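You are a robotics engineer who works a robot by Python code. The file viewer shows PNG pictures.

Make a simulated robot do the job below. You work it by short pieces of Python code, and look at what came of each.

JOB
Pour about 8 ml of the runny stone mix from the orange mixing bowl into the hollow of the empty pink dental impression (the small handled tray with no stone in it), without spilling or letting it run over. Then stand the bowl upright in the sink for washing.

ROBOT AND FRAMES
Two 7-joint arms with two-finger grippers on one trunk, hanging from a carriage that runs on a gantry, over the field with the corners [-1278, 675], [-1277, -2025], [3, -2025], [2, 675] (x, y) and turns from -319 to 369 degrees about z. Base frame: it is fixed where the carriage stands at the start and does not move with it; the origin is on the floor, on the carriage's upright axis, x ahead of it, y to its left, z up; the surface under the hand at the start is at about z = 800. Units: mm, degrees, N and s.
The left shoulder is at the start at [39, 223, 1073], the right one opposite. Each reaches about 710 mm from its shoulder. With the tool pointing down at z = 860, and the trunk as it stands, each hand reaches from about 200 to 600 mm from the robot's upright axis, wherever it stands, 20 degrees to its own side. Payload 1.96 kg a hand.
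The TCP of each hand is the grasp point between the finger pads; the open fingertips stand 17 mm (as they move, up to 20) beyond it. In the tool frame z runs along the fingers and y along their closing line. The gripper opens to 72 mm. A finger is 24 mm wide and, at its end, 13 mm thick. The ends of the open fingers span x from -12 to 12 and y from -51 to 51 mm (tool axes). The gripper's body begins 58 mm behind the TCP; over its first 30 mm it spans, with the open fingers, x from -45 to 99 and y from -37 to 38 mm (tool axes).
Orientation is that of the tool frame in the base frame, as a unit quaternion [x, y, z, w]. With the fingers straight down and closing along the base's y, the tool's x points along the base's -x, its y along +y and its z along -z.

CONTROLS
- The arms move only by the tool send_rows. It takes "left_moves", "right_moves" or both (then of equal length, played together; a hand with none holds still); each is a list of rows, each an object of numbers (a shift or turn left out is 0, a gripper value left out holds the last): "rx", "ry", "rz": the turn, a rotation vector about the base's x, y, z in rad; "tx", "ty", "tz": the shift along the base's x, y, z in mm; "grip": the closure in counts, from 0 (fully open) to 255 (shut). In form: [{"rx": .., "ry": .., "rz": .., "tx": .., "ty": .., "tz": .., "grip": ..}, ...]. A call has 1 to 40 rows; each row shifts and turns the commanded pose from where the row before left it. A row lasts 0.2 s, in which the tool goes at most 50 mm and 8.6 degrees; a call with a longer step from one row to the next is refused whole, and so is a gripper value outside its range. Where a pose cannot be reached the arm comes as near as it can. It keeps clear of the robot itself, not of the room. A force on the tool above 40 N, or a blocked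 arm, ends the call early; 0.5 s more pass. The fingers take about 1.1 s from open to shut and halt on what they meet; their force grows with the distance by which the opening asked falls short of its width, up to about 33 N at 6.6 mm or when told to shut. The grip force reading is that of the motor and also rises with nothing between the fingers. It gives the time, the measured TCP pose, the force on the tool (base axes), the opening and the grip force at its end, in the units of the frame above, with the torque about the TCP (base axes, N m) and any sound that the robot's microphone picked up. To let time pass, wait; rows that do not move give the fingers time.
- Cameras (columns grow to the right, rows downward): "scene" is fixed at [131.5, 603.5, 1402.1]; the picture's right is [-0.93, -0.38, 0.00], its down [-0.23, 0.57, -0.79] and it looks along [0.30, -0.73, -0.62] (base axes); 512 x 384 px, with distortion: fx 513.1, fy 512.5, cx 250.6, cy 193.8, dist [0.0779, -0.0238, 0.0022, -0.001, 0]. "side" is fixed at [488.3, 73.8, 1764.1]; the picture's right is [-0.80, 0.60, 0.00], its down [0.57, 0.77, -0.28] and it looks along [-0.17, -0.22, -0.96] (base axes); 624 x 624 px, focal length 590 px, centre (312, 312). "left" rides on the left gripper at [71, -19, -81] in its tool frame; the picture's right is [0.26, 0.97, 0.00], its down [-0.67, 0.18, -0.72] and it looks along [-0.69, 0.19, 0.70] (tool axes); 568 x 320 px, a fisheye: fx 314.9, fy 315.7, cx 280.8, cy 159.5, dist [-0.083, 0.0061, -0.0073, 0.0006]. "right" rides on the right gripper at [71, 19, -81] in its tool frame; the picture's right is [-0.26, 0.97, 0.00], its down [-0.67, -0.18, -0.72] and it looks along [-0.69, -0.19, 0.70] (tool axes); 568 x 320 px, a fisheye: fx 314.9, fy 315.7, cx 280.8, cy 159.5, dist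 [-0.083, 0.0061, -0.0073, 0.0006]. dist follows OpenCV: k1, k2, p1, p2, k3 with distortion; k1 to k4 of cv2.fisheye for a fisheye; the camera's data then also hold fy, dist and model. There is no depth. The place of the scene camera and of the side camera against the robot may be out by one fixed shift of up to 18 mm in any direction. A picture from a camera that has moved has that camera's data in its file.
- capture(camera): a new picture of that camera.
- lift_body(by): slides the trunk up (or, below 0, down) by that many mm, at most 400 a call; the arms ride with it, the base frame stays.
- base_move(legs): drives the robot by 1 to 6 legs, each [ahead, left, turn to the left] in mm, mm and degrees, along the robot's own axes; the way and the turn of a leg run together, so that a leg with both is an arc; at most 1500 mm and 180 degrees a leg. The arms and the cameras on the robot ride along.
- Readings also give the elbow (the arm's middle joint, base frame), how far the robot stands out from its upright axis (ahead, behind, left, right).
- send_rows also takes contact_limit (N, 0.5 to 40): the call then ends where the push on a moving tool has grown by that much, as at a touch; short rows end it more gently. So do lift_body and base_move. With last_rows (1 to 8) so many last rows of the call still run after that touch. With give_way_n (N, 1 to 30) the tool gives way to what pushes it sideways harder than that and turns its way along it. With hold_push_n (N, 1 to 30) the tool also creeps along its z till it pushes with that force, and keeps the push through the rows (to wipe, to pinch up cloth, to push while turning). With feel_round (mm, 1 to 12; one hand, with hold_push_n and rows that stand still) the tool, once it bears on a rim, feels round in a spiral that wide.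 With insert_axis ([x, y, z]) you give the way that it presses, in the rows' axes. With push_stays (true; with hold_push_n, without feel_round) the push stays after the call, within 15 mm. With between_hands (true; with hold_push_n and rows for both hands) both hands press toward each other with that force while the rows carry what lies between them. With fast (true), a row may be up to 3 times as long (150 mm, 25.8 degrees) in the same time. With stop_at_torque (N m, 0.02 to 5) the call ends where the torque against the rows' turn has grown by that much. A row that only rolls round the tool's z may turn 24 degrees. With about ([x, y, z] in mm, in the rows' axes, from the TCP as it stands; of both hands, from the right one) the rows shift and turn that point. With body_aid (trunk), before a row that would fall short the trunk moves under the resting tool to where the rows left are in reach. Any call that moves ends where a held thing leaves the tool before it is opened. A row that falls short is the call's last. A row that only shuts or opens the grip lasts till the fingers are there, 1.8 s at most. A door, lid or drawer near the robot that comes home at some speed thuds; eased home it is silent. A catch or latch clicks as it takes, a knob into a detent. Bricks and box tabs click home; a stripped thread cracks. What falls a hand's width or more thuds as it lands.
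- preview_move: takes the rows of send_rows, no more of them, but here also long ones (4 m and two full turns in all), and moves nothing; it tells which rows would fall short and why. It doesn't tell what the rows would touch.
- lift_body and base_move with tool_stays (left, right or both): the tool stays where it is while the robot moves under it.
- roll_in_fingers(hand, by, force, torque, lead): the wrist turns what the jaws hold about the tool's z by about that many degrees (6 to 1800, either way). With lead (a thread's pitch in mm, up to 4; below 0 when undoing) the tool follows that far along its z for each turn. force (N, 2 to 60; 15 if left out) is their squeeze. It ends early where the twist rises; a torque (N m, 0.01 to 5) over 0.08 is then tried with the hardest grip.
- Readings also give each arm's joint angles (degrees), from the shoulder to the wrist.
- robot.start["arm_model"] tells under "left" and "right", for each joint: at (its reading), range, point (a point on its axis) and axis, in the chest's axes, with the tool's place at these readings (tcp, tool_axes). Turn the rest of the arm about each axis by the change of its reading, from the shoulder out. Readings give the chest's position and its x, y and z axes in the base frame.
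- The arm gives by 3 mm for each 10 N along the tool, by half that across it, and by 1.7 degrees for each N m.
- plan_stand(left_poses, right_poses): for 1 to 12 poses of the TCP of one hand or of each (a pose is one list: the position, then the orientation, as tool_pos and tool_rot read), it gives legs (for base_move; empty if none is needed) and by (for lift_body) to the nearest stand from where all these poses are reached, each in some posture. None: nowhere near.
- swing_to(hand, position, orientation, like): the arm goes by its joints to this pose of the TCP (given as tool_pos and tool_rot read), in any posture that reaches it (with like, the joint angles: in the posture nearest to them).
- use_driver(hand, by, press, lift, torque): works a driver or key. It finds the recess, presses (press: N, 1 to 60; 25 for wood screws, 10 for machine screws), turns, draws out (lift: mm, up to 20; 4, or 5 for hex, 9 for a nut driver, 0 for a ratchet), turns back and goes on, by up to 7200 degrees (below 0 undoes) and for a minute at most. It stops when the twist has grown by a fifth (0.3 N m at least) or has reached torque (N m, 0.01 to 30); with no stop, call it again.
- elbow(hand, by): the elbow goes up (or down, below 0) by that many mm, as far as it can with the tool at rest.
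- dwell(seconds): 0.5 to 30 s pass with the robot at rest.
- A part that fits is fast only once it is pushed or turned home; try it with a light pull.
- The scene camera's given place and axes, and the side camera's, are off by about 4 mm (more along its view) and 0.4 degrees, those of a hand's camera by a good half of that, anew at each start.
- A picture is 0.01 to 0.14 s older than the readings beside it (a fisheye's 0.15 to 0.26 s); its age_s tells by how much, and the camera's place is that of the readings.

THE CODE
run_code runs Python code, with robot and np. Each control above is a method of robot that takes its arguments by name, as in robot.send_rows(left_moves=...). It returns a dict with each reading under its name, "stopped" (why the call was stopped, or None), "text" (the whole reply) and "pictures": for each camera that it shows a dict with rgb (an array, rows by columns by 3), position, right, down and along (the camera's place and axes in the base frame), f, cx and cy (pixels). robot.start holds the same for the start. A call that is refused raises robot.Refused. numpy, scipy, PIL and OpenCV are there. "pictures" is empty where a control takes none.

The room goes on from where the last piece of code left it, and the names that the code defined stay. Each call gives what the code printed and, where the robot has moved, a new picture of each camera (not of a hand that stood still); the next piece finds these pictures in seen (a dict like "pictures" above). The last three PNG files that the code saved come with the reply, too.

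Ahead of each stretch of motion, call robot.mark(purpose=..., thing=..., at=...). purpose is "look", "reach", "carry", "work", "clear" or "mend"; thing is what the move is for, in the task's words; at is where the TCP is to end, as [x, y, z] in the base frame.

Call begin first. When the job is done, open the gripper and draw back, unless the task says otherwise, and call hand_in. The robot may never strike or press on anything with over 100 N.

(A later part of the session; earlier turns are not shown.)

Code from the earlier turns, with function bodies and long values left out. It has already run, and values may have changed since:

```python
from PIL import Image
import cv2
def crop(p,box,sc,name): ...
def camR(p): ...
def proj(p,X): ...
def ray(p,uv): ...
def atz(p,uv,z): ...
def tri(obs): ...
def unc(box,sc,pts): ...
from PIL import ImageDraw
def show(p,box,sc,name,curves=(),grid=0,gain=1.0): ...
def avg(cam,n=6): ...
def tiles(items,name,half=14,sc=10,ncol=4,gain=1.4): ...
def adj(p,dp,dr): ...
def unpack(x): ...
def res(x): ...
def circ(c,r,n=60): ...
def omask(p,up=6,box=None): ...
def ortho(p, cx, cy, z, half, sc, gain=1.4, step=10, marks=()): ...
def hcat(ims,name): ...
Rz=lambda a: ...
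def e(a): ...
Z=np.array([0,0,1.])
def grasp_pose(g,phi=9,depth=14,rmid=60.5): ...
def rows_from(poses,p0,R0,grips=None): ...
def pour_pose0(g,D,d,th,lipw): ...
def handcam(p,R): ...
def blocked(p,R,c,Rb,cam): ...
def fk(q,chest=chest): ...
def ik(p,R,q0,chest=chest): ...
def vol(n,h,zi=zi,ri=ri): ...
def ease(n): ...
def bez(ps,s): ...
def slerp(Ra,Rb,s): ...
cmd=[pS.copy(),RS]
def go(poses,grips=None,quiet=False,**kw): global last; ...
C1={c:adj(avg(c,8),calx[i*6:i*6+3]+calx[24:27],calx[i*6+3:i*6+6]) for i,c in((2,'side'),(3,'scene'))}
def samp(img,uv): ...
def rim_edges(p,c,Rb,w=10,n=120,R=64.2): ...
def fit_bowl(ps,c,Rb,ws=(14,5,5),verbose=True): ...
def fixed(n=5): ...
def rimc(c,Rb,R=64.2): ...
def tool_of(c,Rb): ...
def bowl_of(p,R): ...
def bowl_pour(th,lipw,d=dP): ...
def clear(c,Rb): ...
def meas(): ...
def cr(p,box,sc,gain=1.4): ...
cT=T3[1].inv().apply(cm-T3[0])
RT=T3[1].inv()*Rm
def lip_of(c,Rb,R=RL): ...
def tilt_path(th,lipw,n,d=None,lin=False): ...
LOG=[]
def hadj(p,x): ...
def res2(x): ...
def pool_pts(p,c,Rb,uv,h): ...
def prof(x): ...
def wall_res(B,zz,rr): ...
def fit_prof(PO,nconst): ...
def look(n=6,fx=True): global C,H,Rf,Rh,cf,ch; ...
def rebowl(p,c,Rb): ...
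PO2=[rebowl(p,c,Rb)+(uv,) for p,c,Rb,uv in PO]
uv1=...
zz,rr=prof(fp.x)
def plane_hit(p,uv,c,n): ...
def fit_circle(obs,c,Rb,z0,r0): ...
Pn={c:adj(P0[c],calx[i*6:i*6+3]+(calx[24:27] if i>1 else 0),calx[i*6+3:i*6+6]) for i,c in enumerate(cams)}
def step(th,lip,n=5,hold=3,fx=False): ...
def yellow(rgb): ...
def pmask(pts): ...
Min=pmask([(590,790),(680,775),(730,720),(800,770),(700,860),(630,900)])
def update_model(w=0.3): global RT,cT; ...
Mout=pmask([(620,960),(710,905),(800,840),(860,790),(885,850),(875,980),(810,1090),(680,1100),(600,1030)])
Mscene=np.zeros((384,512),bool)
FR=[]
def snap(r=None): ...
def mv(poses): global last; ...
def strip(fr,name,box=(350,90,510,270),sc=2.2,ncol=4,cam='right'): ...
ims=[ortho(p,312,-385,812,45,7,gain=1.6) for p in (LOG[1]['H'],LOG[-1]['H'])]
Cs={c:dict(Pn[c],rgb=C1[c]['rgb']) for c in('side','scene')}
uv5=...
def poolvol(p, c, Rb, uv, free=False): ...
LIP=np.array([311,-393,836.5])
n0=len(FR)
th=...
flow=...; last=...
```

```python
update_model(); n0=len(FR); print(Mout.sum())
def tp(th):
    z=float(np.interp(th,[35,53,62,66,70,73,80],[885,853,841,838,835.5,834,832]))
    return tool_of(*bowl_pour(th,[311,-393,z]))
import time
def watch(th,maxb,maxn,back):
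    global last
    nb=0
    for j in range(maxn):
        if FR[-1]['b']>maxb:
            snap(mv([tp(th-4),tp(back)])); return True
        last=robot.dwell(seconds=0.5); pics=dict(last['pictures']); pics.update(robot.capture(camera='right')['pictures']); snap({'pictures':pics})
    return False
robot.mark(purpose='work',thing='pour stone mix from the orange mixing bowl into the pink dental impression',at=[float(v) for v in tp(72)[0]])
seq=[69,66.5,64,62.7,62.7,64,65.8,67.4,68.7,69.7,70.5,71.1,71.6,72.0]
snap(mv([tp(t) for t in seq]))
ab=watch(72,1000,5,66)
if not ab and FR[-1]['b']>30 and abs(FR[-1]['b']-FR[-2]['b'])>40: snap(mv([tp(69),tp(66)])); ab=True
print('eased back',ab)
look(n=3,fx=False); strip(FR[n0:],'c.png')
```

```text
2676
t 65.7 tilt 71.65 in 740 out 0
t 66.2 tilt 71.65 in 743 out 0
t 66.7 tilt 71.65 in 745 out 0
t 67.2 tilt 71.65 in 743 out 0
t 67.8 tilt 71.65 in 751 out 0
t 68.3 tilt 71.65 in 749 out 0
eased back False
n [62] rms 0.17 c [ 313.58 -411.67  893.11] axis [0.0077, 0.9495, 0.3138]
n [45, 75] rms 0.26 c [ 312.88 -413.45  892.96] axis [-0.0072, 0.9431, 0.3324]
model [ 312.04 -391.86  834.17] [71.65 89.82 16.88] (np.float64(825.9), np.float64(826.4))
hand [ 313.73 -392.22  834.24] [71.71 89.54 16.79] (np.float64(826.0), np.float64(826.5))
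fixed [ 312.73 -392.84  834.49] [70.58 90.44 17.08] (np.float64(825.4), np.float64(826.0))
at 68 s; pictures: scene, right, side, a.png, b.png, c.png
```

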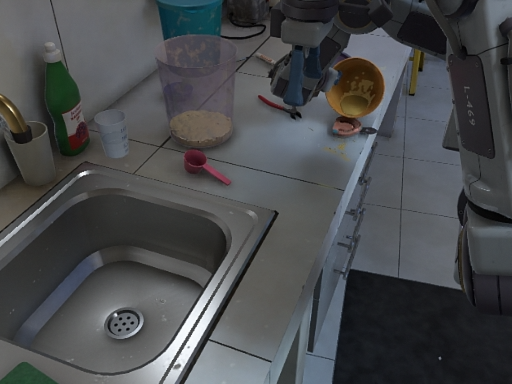

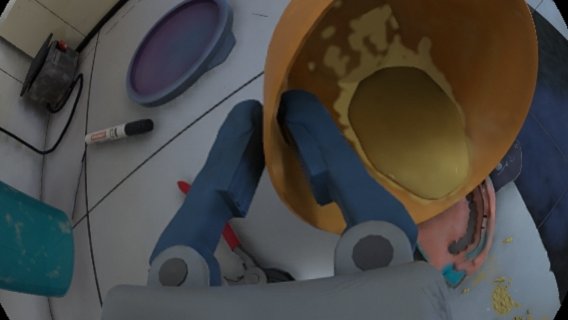

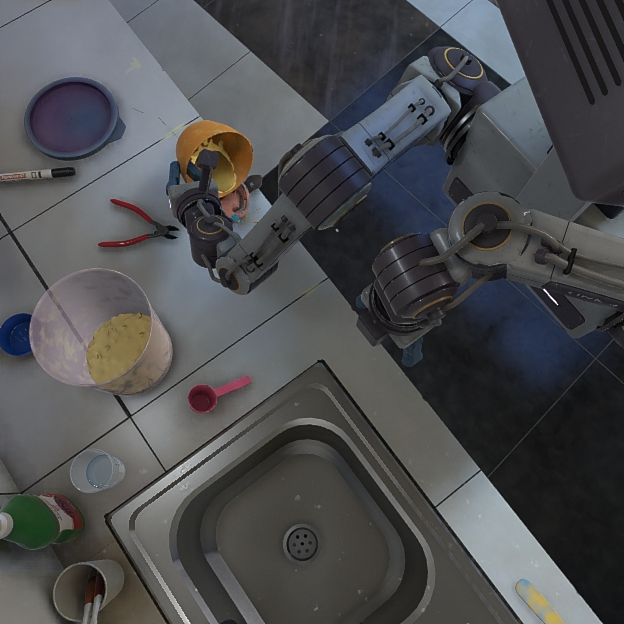

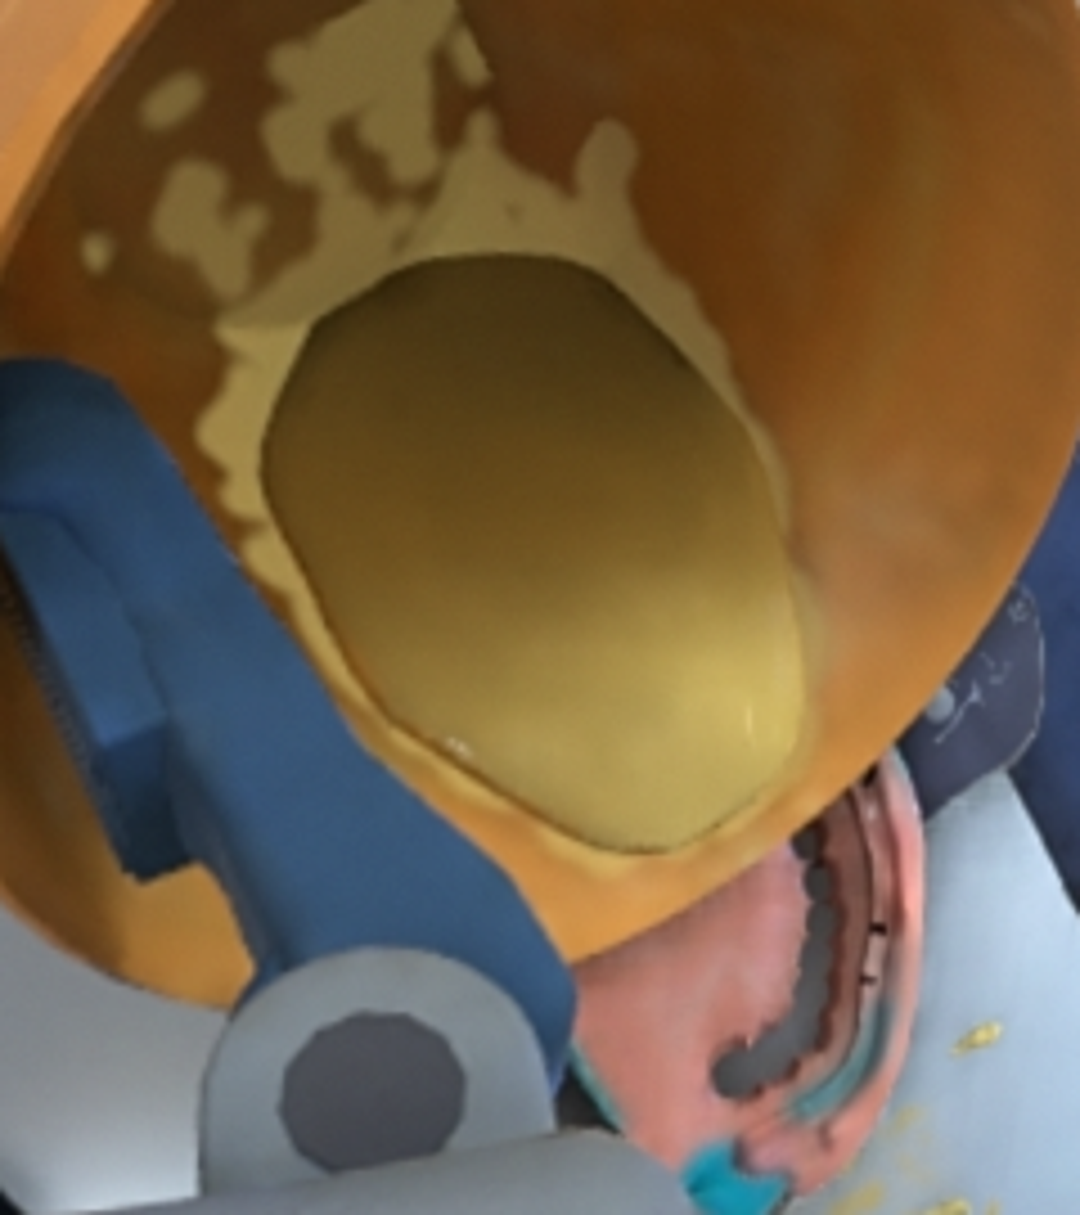

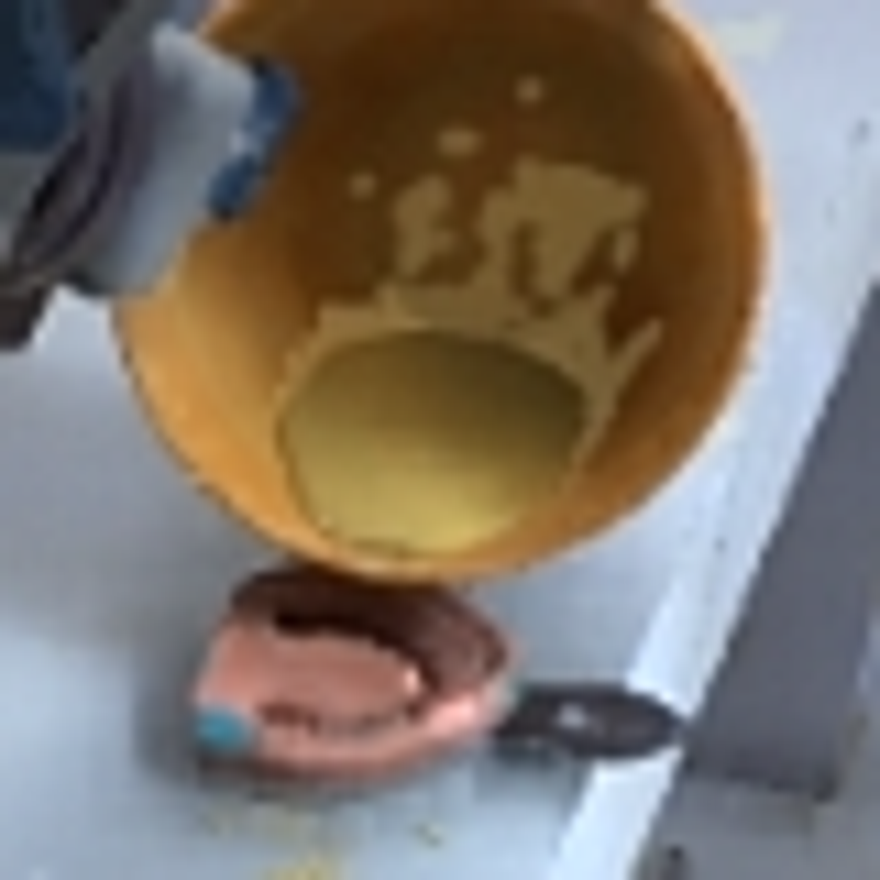

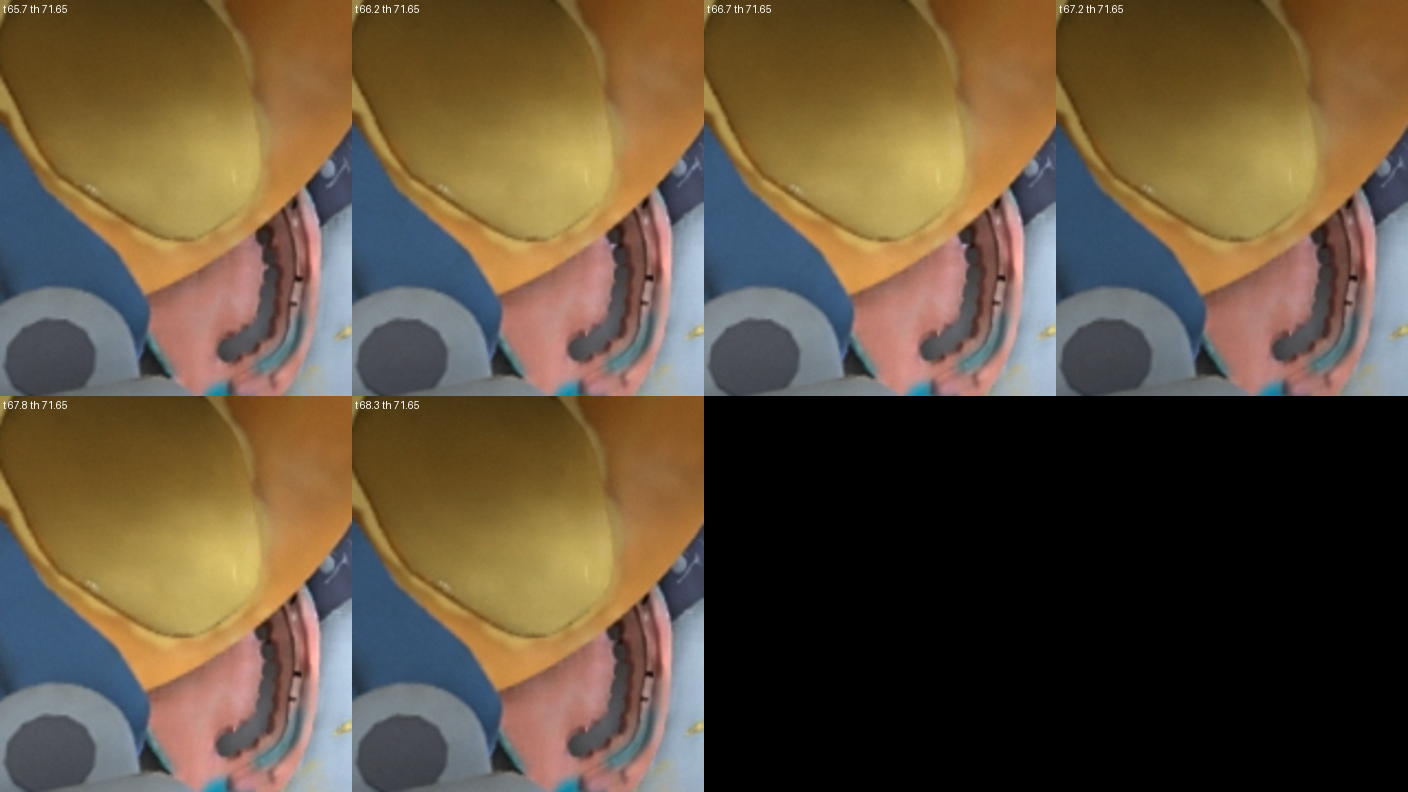

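```python
print(last['text'])
pm,Rm=meas(); print(pm-cmd[0],np.degrees((Rm*cmd[1].inv()).as_rotvec()))
for t in (60,72,74,76,80): print(t,robot.preview_move(right_moves=rows_from([tp(t)],*cmd))['text'])
for L in LOG: print(L['t'],np.round(lip_of(L['ch'],L['Rh'])[1:],2), L['Rh'].inv().apply(Z).round(4).tolist())
```

```text
clock: 68.3
left_tool_pos: [312.0, -6.6, 1095.1]
left_tool_rot: [0.001, 1.0, -0.001, 0.0]
left_wrist_force: [0.7, -0.9, -0.7]
left_mean force: [0.12, -0.03, -0.12]
left_wrist_torque: [0.03, 0.01, 0.03]
left_gripper_width: 71.8
left_gripper_force: 0.0
left_joint angles: [161.1, -4.2, 56.8, 89.9, 45.1, -70.8, 12.5]
left_elbow: [137.5, 181.1, 1311.5]
right_tool_pos: [367.4, -431.3, 906.6]
right_tool_rot: [-0.438, 0.697, -0.397, -0.406]
right_wrist_force: [0.3, -0.5, -1.8]
right_mean force: [-0.5, 0.48, -1.37]
right_wrist_torque: [0.0, -0.06, -0.03]
right_gripper_width: 2.7
right_gripper_force: 30.3
right_joint angles: [115.1, -12.0, -11.0, 94.4, 61.0, -29.9, -89.9]
right_elbow: [280.0, -173.8, 1156.5]
trunk travel left (down, up): [-396.0, 444.0]
robot x, y, heading: [1.2, -0.4, -0.1]
stands out: [455.0, 94.0, 282.0, 457.0]
chest position: [-1.9, 0.4, 1073.2]
chest axes: [[1.0, 0.0, -0.0001], [0.0, 1.0, 0.0001], [0.0001, -0.0001, 1.0]]
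[ 0.96  0.57 -0.67] [ 0.35  0.11 -0.14]
60 every row is in reach
72 every row is in reach
74 every row is in reach
76 every row is in reach
80 every row is in reach
14.9 [53.04 93.38 17.49] [-0.7621, -0.2401, 0.6012]
18.8 [61.93 93.09 17.55] [-0.8413, -0.2661, 0.4705]
21.2 [65.81 92.78 17.47] [-0.8701, -0.2738, 0.4098]
24.2 [65.71 92.52 17.3 ] [-0.8702, -0.271, 0.4114]
54.2 [64.8  90.74 16.55] [-0.8673, -0.2577, 0.4258]
59.4 [68.57 91.64 16.81] [-0.8911, -0.2691, 0.3653]
62.8 [70.13 91.47 16.75] [-0.9006, -0.271, 0.3399]
68.3 [71.71 89.54 16.79] [-0.909, -0.2743, 0.3138]
at 68 s; pictures: scene, side
```

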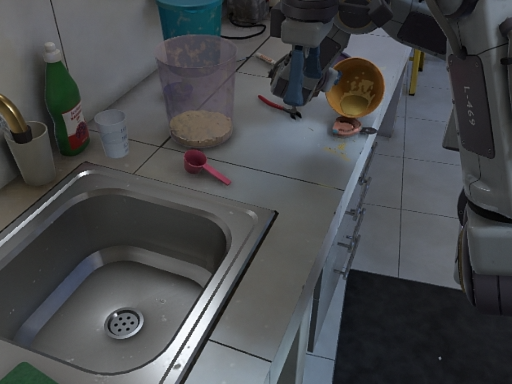

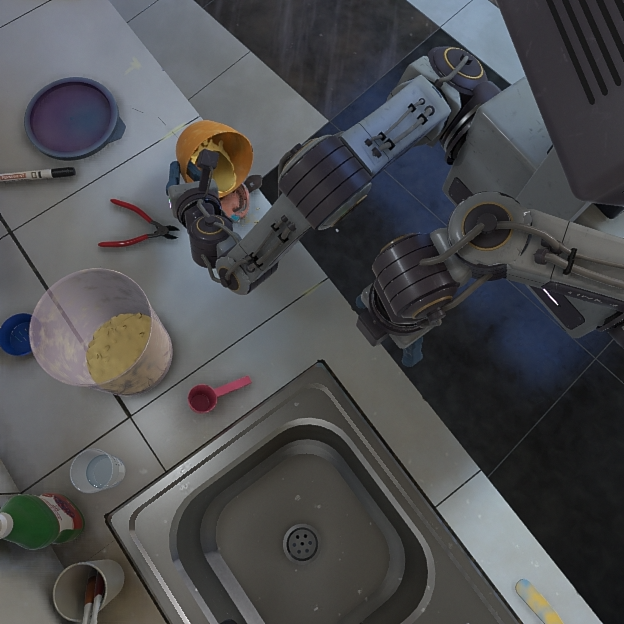

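```python
dP=90; update_model(); n0=len(FR)
def tp(th):
    z=float(np.interp(th,[35,53,62,66,70,73,80],[885,853,841,838,835.5,834,832]))
    return tool_of(*bowl_pour(th,[310.5,-393,z],90))
robot.mark(purpose='work',thing='pour stone mix from the orange mixing bowl into the pink dental impression',at=[float(v) for v in tp(72.3)[0]])
seq=[70.3,67.5,64,61.3,60,60,61.2,63.2,65.2,67,68.6,69.9,70.9,71.7,72.3]
snap(mv([tp(t) for t in seq]))
ab=watch(72,1000,4,66)
if not ab and FR[-1]['b']>30 and abs(FR[-1]['b']-FR[-2]['b'])>40: snap(mv([tp(69),tp(66)])); ab=True
print('eased back',ab)
look(n=3,fx=False); strip(FR[n0:],'c.png')
```

```text
t 71.6 tilt 72.18 in 839 out 0
t 72.3 tilt 72.30 in 879 out 0
t 73.1 tilt 72.30 in 879 out 20
t 73.8 tilt 72.30 in 879 out 22
t 74.3 tilt 72.30 in 879 out 22
eased back False
n [59] rms 0.19 c [ 310.59 -411.49  893.54] axis [-0.0003, 0.9509, 0.3096]
n [44, 76] rms 0.23 c [ 310.22 -412.68  892.82] axis [-0.0018, 0.9416, 0.3367]
model [ 310.8  -393.24  833.85] [72.3  90.22 17.18] (np.float64(826.2), np.float64(826.5))
hand [ 310.58 -392.3   834.58] [71.96 90.02 17.12] (np.float64(826.6), np.float64(827.0))
fixed [ 310.18 -391.81  834.43] [70.33 90.11 17.15] (np.float64(825.1), np.float64(825.8))
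at 74 s; pictures: scene, side, a.png, b.png, c.png
```

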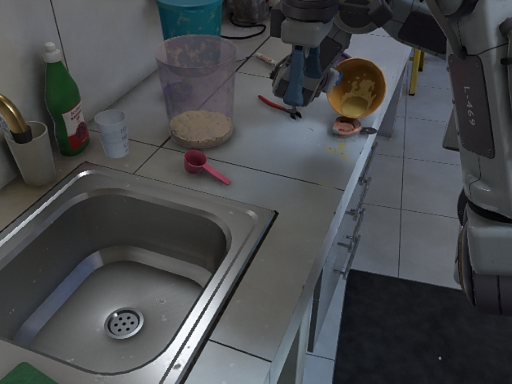

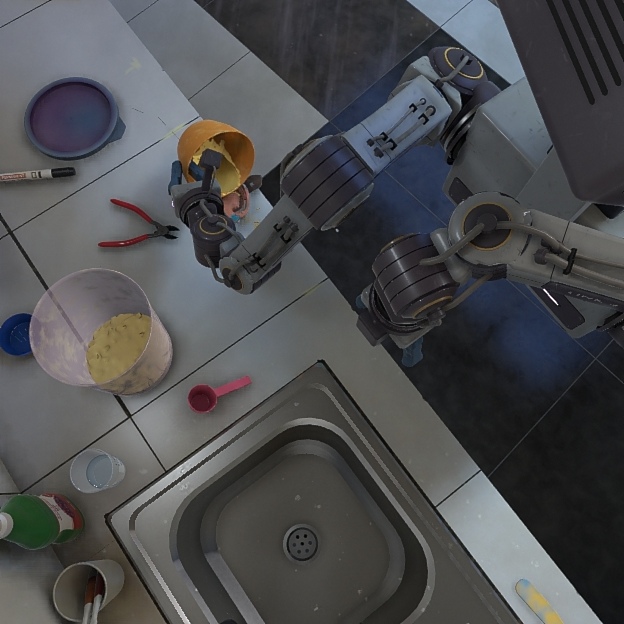

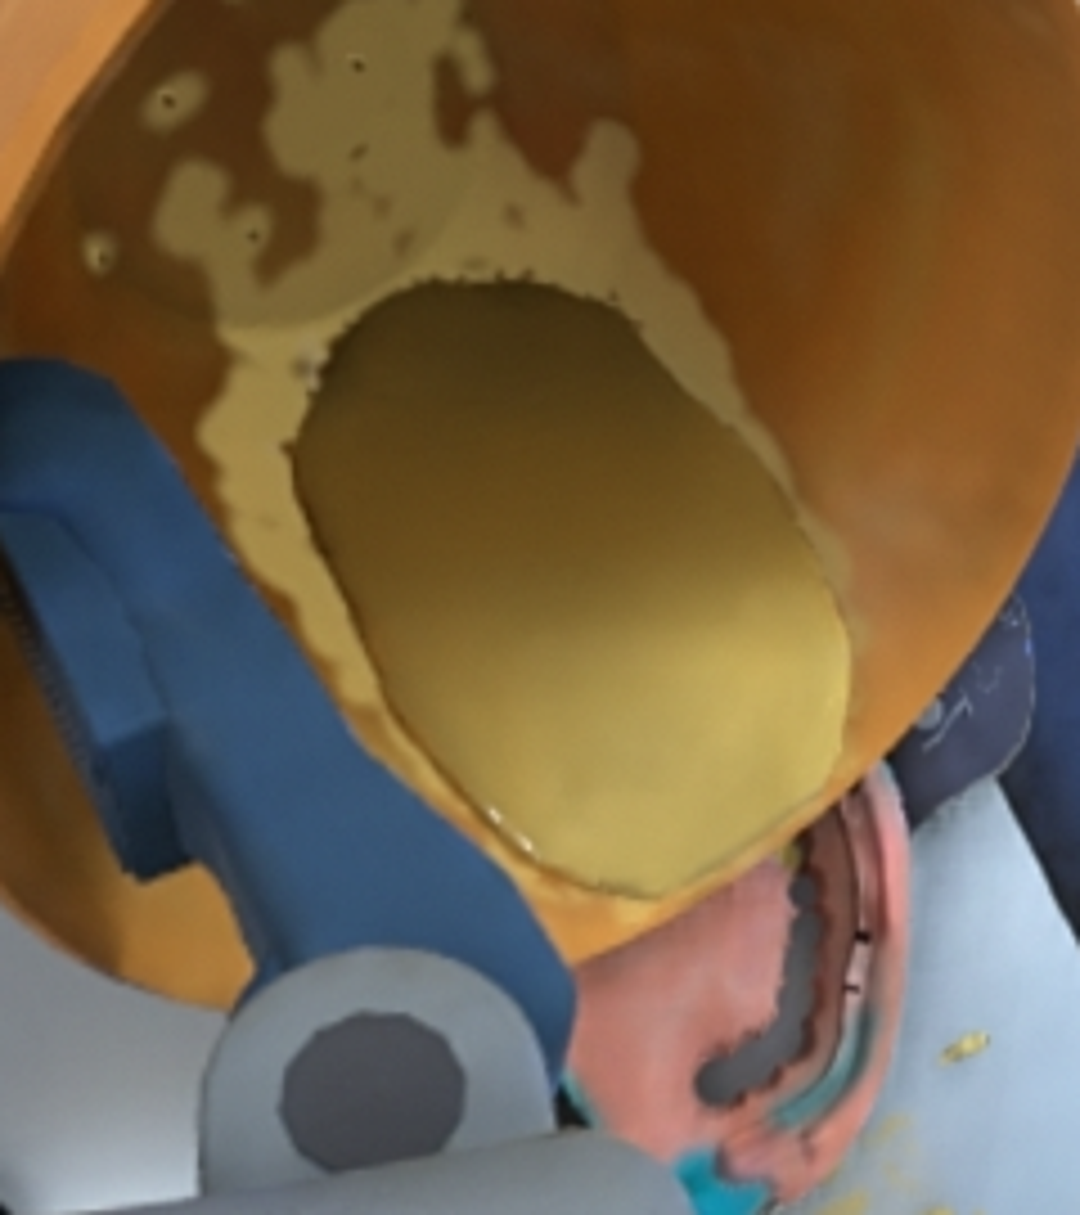

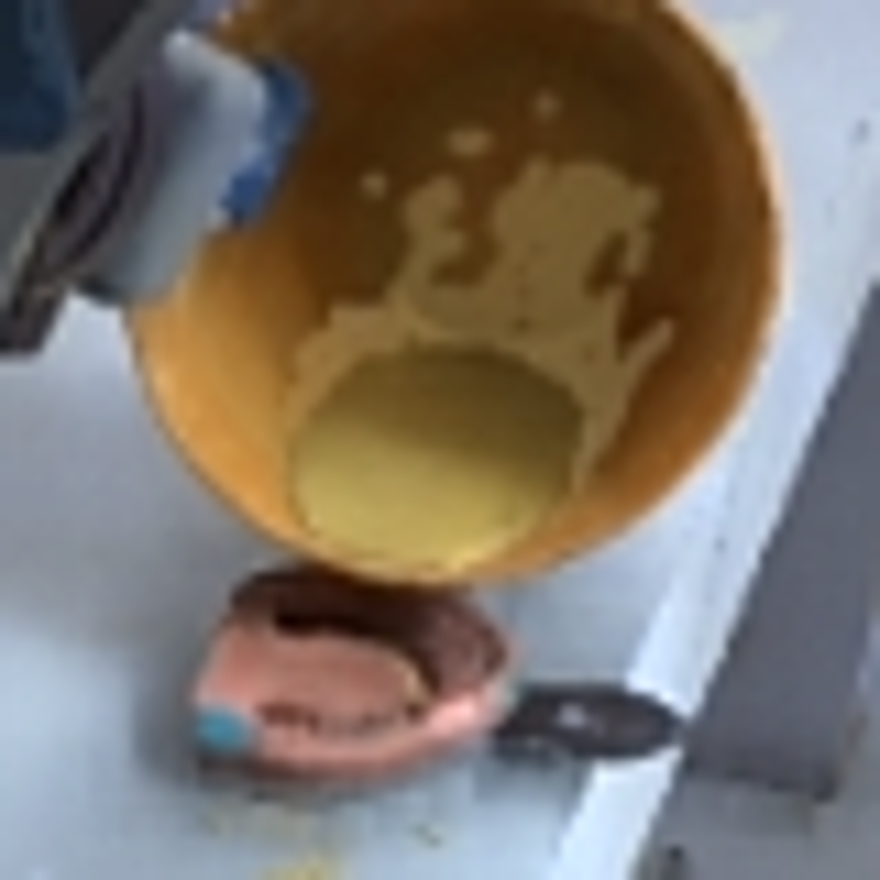

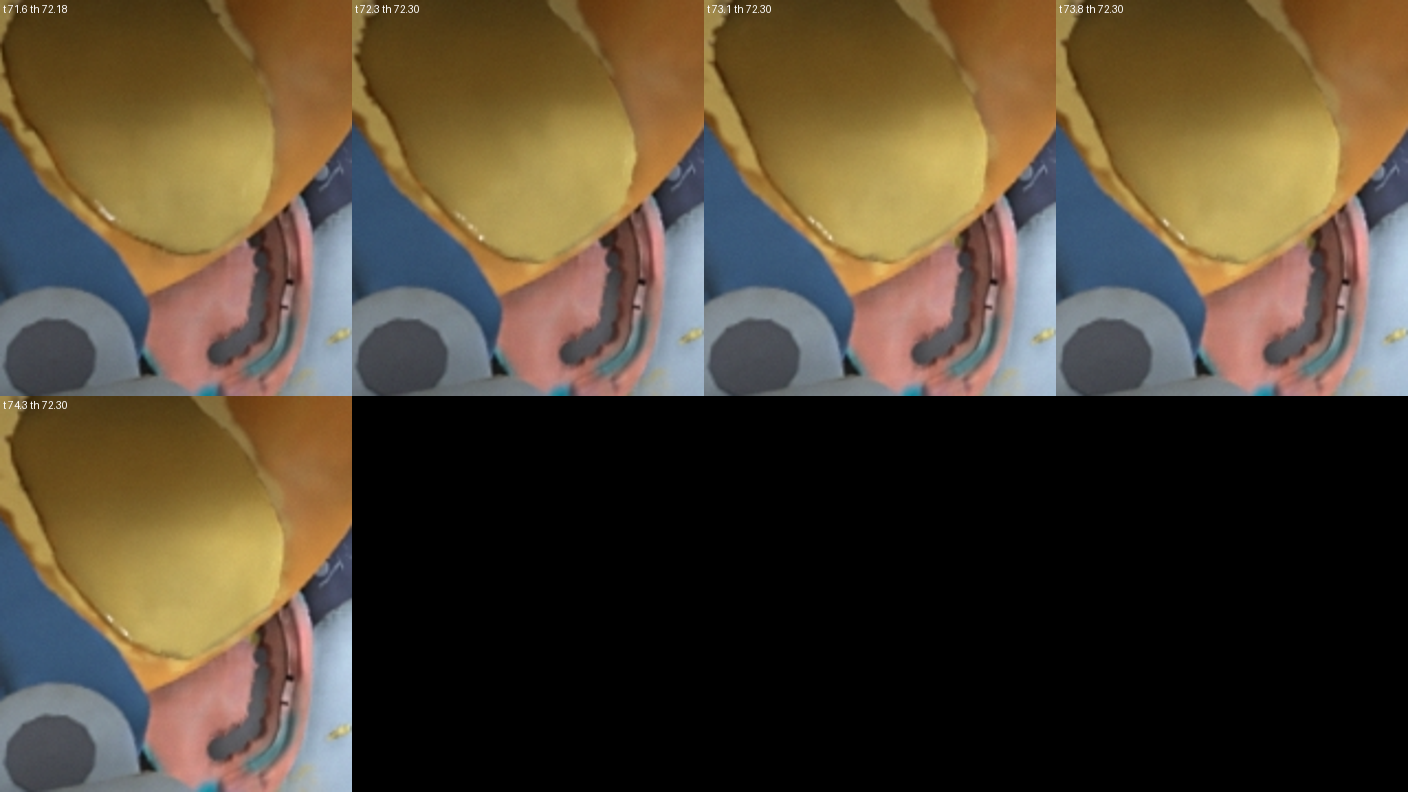

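```python
update_model(0.15); n0=len(FR)
def tp(th):
    z=float(np.interp(th,[35,53,62,66,70,73,80],[885,853,841,838,835,833,830]))
    return tool_of(*bowl_pour(th,[312,-393,z],90))
robot.mark(purpose='work',thing='pour stone mix from the orange mixing bowl into the pink dental impression',at=[float(v) for v in tp(73.1)[0]])
snap(mv([tp(t) for t in [72.4,72.8,73.1]]))
ab=watch(73,1000,4,66)
print('eased back',ab)
look(n=2,fx=False); strip(FR[n0:],'c.png')
```

```text
t 75.5 tilt 73.11 in 876 out 131
t 76.2 tilt 73.19 in 879 out 222
t 76.9 tilt 73.19 in 878 out 320
t 77.7 tilt 73.19 in 878 out 359
t 78.2 tilt 73.19 in 878 out 365
eased back False
n [58] rms 0.17 c [ 312.87 -410.93  892.35] axis [0.0025, 0.9578, 0.2875]
n [37, 71] rms 0.21 c [ 312.8  -411.38  891.56] axis [-0.0083, 0.9534, 0.3015]
model [ 313.29 -392.94  833.18] [73.19 89.91 17.12] (np.float64(826.2), np.float64(826.4))
hand [ 312.91 -393.1   832.97] [73.29 89.85 17.1 ] (np.float64(826.1), np.float64(826.3))
fixed [ 312.64 -392.7   832.44] [72.46 90.5  17.28] (np.float64(824.9), np.float64(825.2))
at 78 s; pictures: scene, side, a.png, b.png, c.png
```

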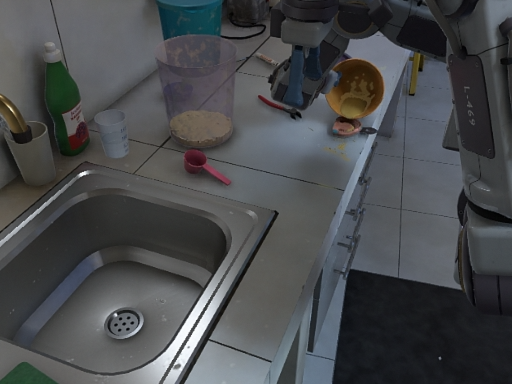

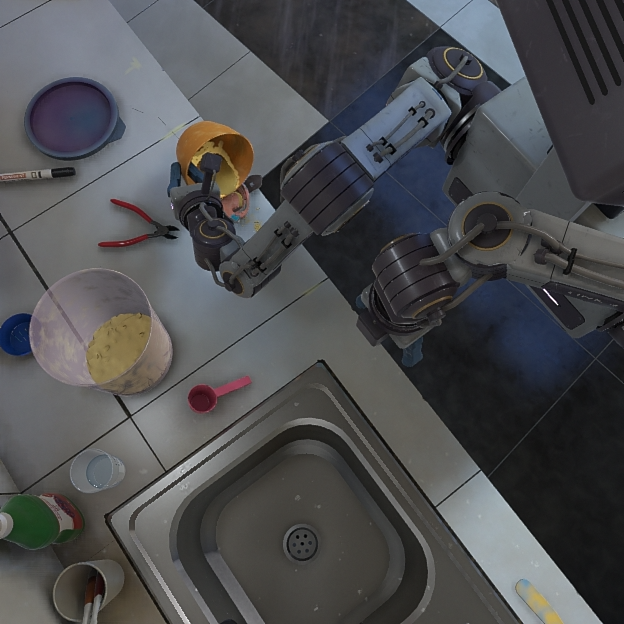

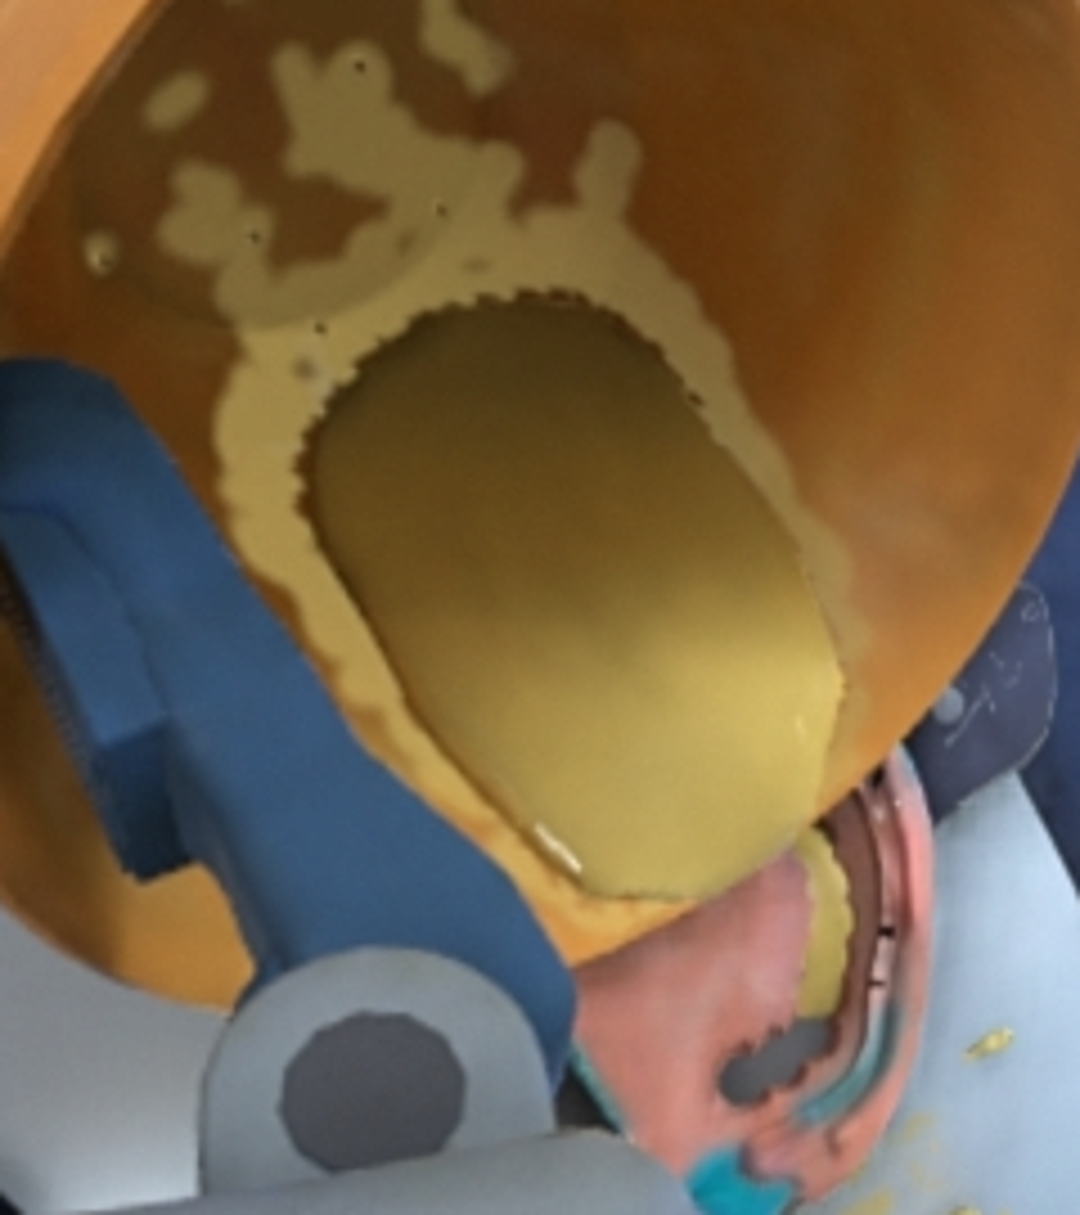

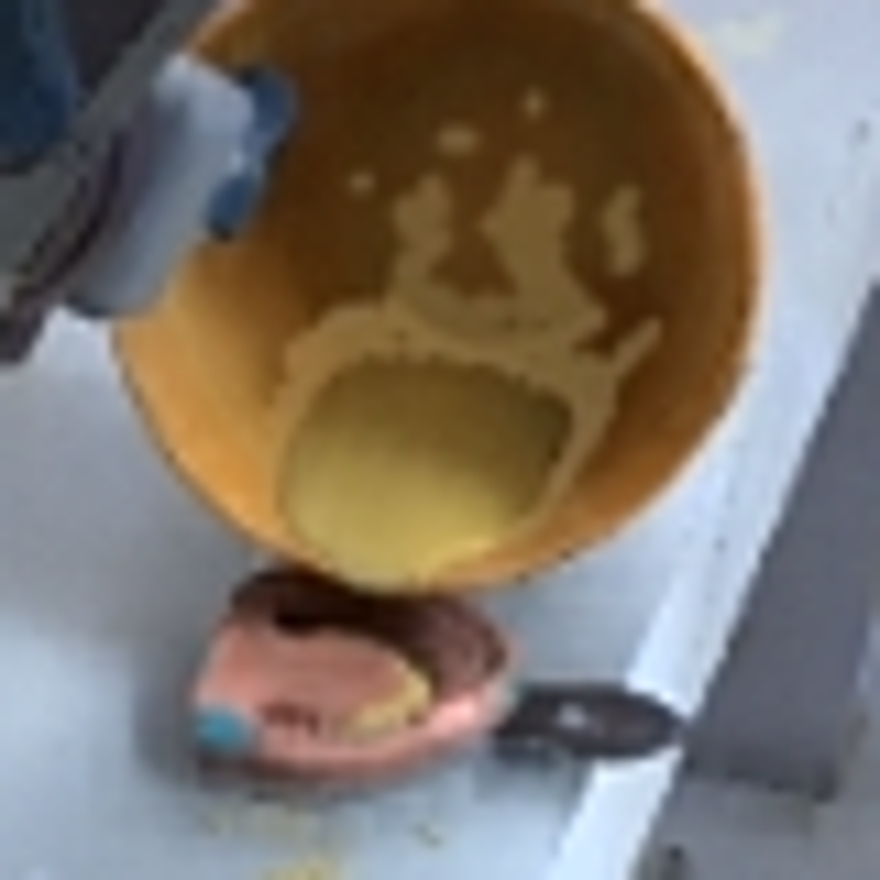

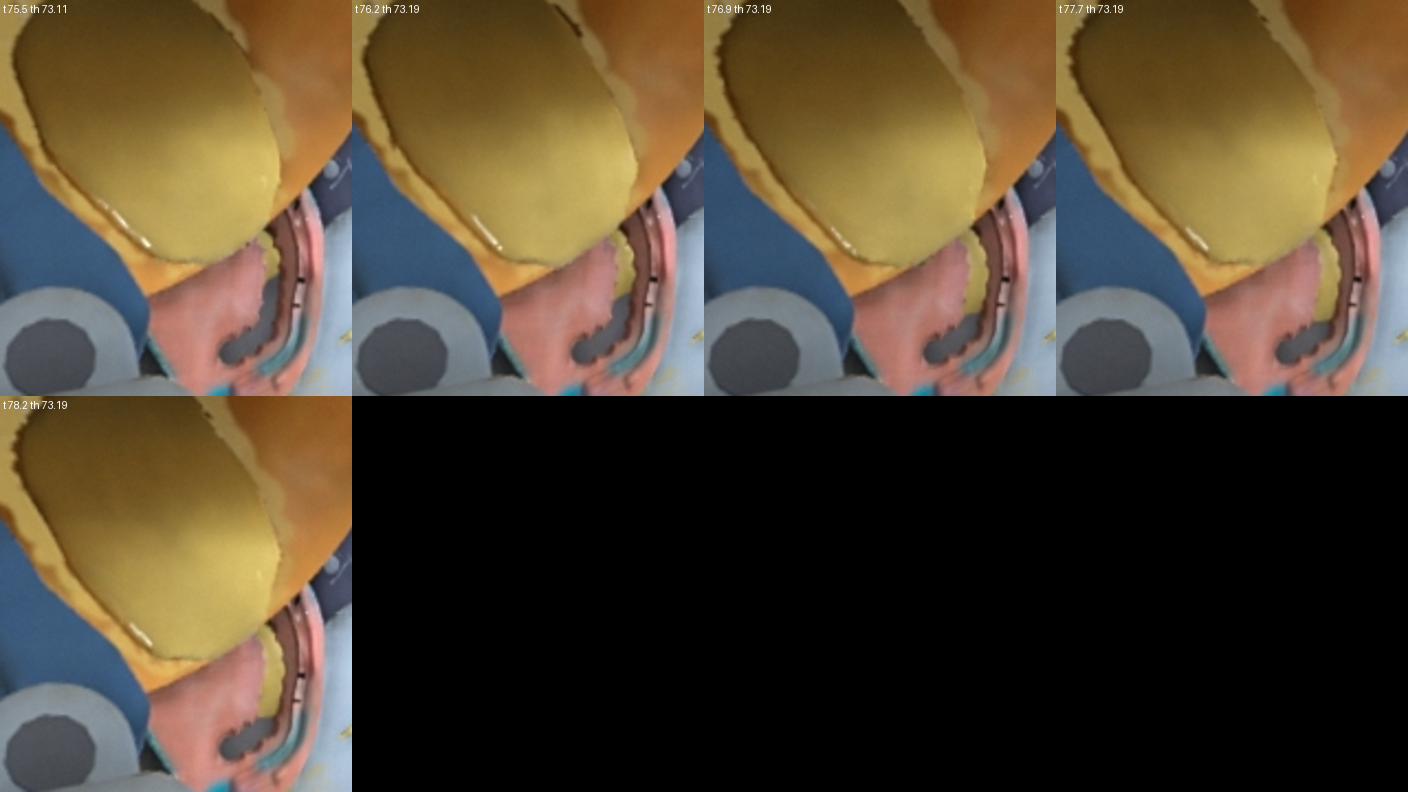

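```python
fr=[f for f in FR[-10:] if 'scene' in f['pics']]
strip(fr,'a.png',box=(325,105,380,142),sc=6.5,cam='scene')
strip(fr,'b.png',box=(210,175,260,222),sc=7,cam='side')
uv72=unc((290,10),4.5,[(325,362),(360,312),(420,285),(480,281),(540,283),(610,305),(650,350),(730,425),(790,505),(830,590),(850,660),(842,750),(815,800),(750,848),(660,897),(595,887),(535,858),(480,810),(430,765),(385,700),(355,620),(315,545),(294,470),(305,410)])
uv73=unc((290,10),4.5,[(345,378),(385,340),(430,313),(490,300),(560,295),(620,313),(665,355),(720,440),(780,515),(815,595),(840,670),(830,750),(812,820),(770,860),(710,895),(650,897),(595,890),(535,845),(470,785),(415,720),(375,640),(335,565),(303,490),(312,425)])
L72,L73=LOG[-2],LOG[-1]
def poolvol(p,c,Rb,uv):
    d=Rb.inv().apply(ray(p,uv)); o=Rb.inv().apply(p['position']-c); B=[]
    for di in d:
        t=np.arange(100,260,.1); Q=o+t[:,None]*di; w=wall_res(Q,zz,rr); ins=(w>0)
        B.append(Q[np.where(ins)[0][-1]])
    B=np.array(B); n=Rb.inv().apply(Z); m=B[:,2]<-5; h=(B[m]@n).mean()
    nf=np.linalg.svd(B[m]-B[m].mean(0))[2][2]; nf*=np.sign(nf@n)
    u=np.cross(nf,Z); u/=np.linalg.norm(u); v=np.cross(nf,u); A=cv2.contourArea(np.c_[B@u,B@v].astype(np.float32))
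    return {k:round(float(x),1) for k,x in dict(V=vol(n,h,zz,rr),Vfree=vol(nf,(B[m]@nf).mean(),zz,rr),tilt=np.degrees(np.arccos(n[2])),tiltfree=np.degrees(np.arccos(nf[2])),A=A,front=B[:,2].max(),back=B[:,2].min(),width=np.ptp(B@u),head=h+np.hypot(n[0],n[1])*rr[-1]).items()}
for L,uv in((LOG[1],uv1),(LOG[5],uv5),(L72,uv72),(L73,uv73)): print(poolvol(L['H'],L['ch'],L['Rh'],uv))
hcat([ortho(H,312,-388,810,45,7,gain=1.6),ortho(C['scene'],312,-388,810,45,7,gain=2)],'c.png')
```

```text
Traceback (most recent call last):
  File "code29", line 3, in <module>
    strip(fr,'a.png',box=(325,105,380,142),sc=6.5,cam='scene')
    ~~~~~^^^^^^^^^^^^^^^^^^^^^^^^^^^^^^^^^^^^^^^^^^^^^^^^^^^^^
  File "code22", line 32, in strip
    ims=[cr(f['pics'][cam],box,sc,1.5) for f in fr]; w,h=ims[0].size; o=Image.new('RGB',(w*ncol,h*((len(ims)+ncol-1)//ncol)))
                                                         ~~~^^^
IndexError: list index out of range
at 78 s; pictures: none, as the robot has not moved
```

```python
uv72=unc((290,10),4.5,[(325,362),(360,312),(420,285),(480,281),(540,283),(610,305),(650,350),(730,425),(790,505),(830,590),(850,660),(842,750),(815,800),(750,848),(660,897),(595,887),(535,858),(480,810),(430,765),(385,700),(355,620),(315,545),(294,470),(305,410)])
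uv73=unc((290,10),4.5,[(345,378),(385,340),(430,313),(490,300),(560,295),(620,313),(665,355),(720,440),(780,515),(815,595),(840,670),(830,750),(812,820),(770,860),(710,895),(650,897),(595,890),(535,845),(470,785),(415,720),(375,640),(335,565),(303,490),(312,425)])
L72,L73=LOG[-2],LOG[-1]
def poolvol(p,c,Rb,uv):
    d=Rb.inv().apply(ray(p,uv)); o=Rb.inv().apply(p['position']-c); B=[]
    for di in d:
        t=np.arange(100,260,.1); Q=o+t[:,None]*di; w=wall_res(Q,zz,rr); ins=(w>0)
        B.append(Q[np.where(ins)[0][-1]])
    B=np.array(B); n=Rb.inv().apply(Z); m=B[:,2]<-5; h=(B[m]@n).mean()
    nf=np.linalg.svd(B[m]-B[m].mean(0))[2][2]; nf*=np.sign(nf@n)
    u=np.cross(nf,Z); u/=np.linalg.norm(u); v=np.cross(nf,u); A=cv2.contourArea(np.c_[B@u,B@v].astype(np.float32))
    return {k:round(float(x),1) for k,x in dict(V=vol(n,h,zz,rr),Vfree=vol(nf,(B[m]@nf).mean(),zz,rr),tilt=np.degrees(np.arccos(n[2])),tiltfree=np.degrees(np.arccos(nf[2])),A=A,front=B[:,2].max(),back=B[:,2].min(),width=np.ptp(B@u),head=h+np.hypot(n[0],n[1])*rr[-1]).items()}
for L,uv in((LOG[1],uv1),(LOG[5],uv5),(L72,uv72),(L73,uv73)): print(poolvol(L['H'],L['ch'],L['Rh'],uv))
hcat([ortho(H,312,-388,810,45,7,gain=1.6),ortho(C['scene'],312,-388,810,45,7,gain=2)],'c.png')
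```

```text
{'V': 21.3, 'Vfree': 21.3, 'tilt': 61.9, 'tiltfree': 61.4, 'A': 3713.9, 'front': -17.2, 'back': -82.1, 'width': 62.5, 'head': -4.5}
{'V': 18.9, 'Vfree': 18.8, 'tilt': 68.6, 'tiltfree': 67.9, 'A': 4018.2, 'front': -4.9, 'back': -82.1, 'width': 60.1, 'head': 0.9}
{'V': 18.6, 'Vfree': 18.5, 'tilt': 72.0, 'tiltfree': 71.7, 'A': 4078.6, 'front': -0.6, 'back': -82.0, 'width': 57.3, 'head': 3.5}
{'V': 16.1, 'Vfree': 15.4, 'tilt': 73.3, 'tiltfree': 72.3, 'A': 3815.0, 'front': 1.7, 'back': -78.8, 'width': 54.2, 'head': 3.8}
at 78 s; pictures: c.png
```

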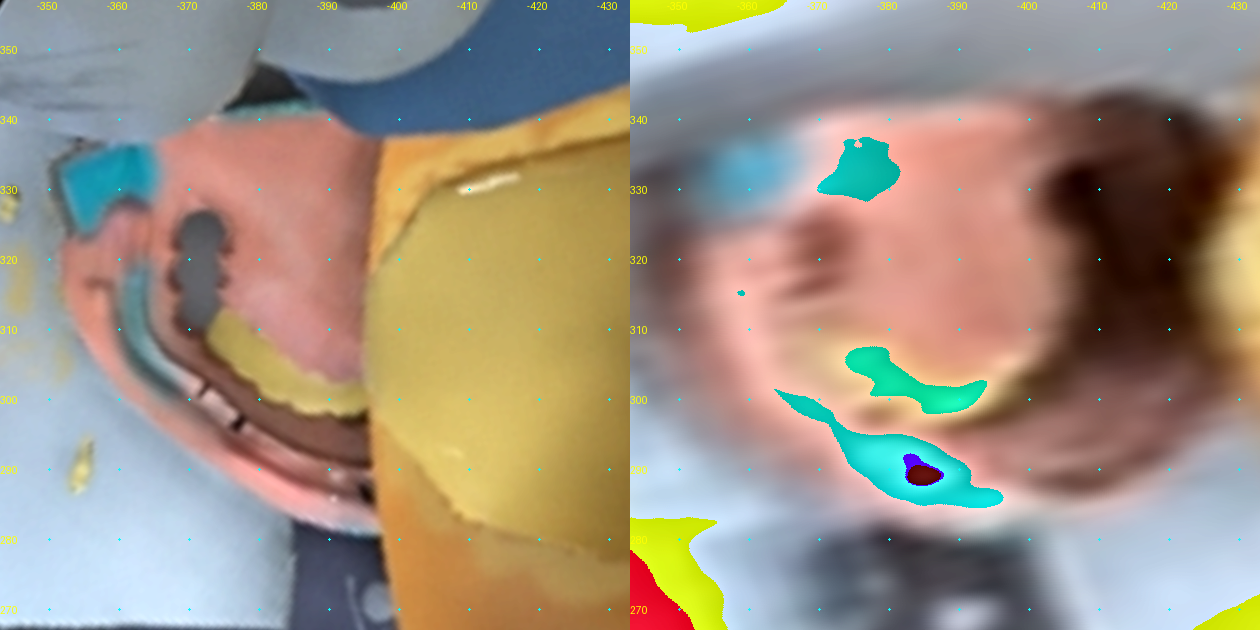

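```python
def avgf(cam,n):
    L=[robot.capture(camera=cam)['pictures'][cam]['rgb'].astype(np.float32) for i in range(n)]; return np.mean(L,0)
def gam(a,box,sc,g=0.5,sat=1.5):
    a=cv2.resize(a[box[1]:box[3],box[0]:box[2]].astype(np.float32),None,fx=sc,fy=sc,interpolation=cv2.INTER_CUBIC).clip(0.5,255)
    l=a.mean(2,keepdims=True); o=a/l*255*(l/255)**g*0.95
    return Image.fromarray(o.clip(0,255).astype(np.uint8))
sc_=avgf('scene',16); sd_=avgf('side',10)
hcat([gam(sc_,(322,102,378,145),12),gam(L72['C']['scene']['rgb'],(322,102,378,145),12)],'a.png')
hcat([gam(sd_,(205,170,262,225),11,0.6),gam(L72['C']['side']['rgb'],(205,170,262,225),11,0.6)],'b.png')
```

```text
at 78 s; pictures: a.png, b.png
```

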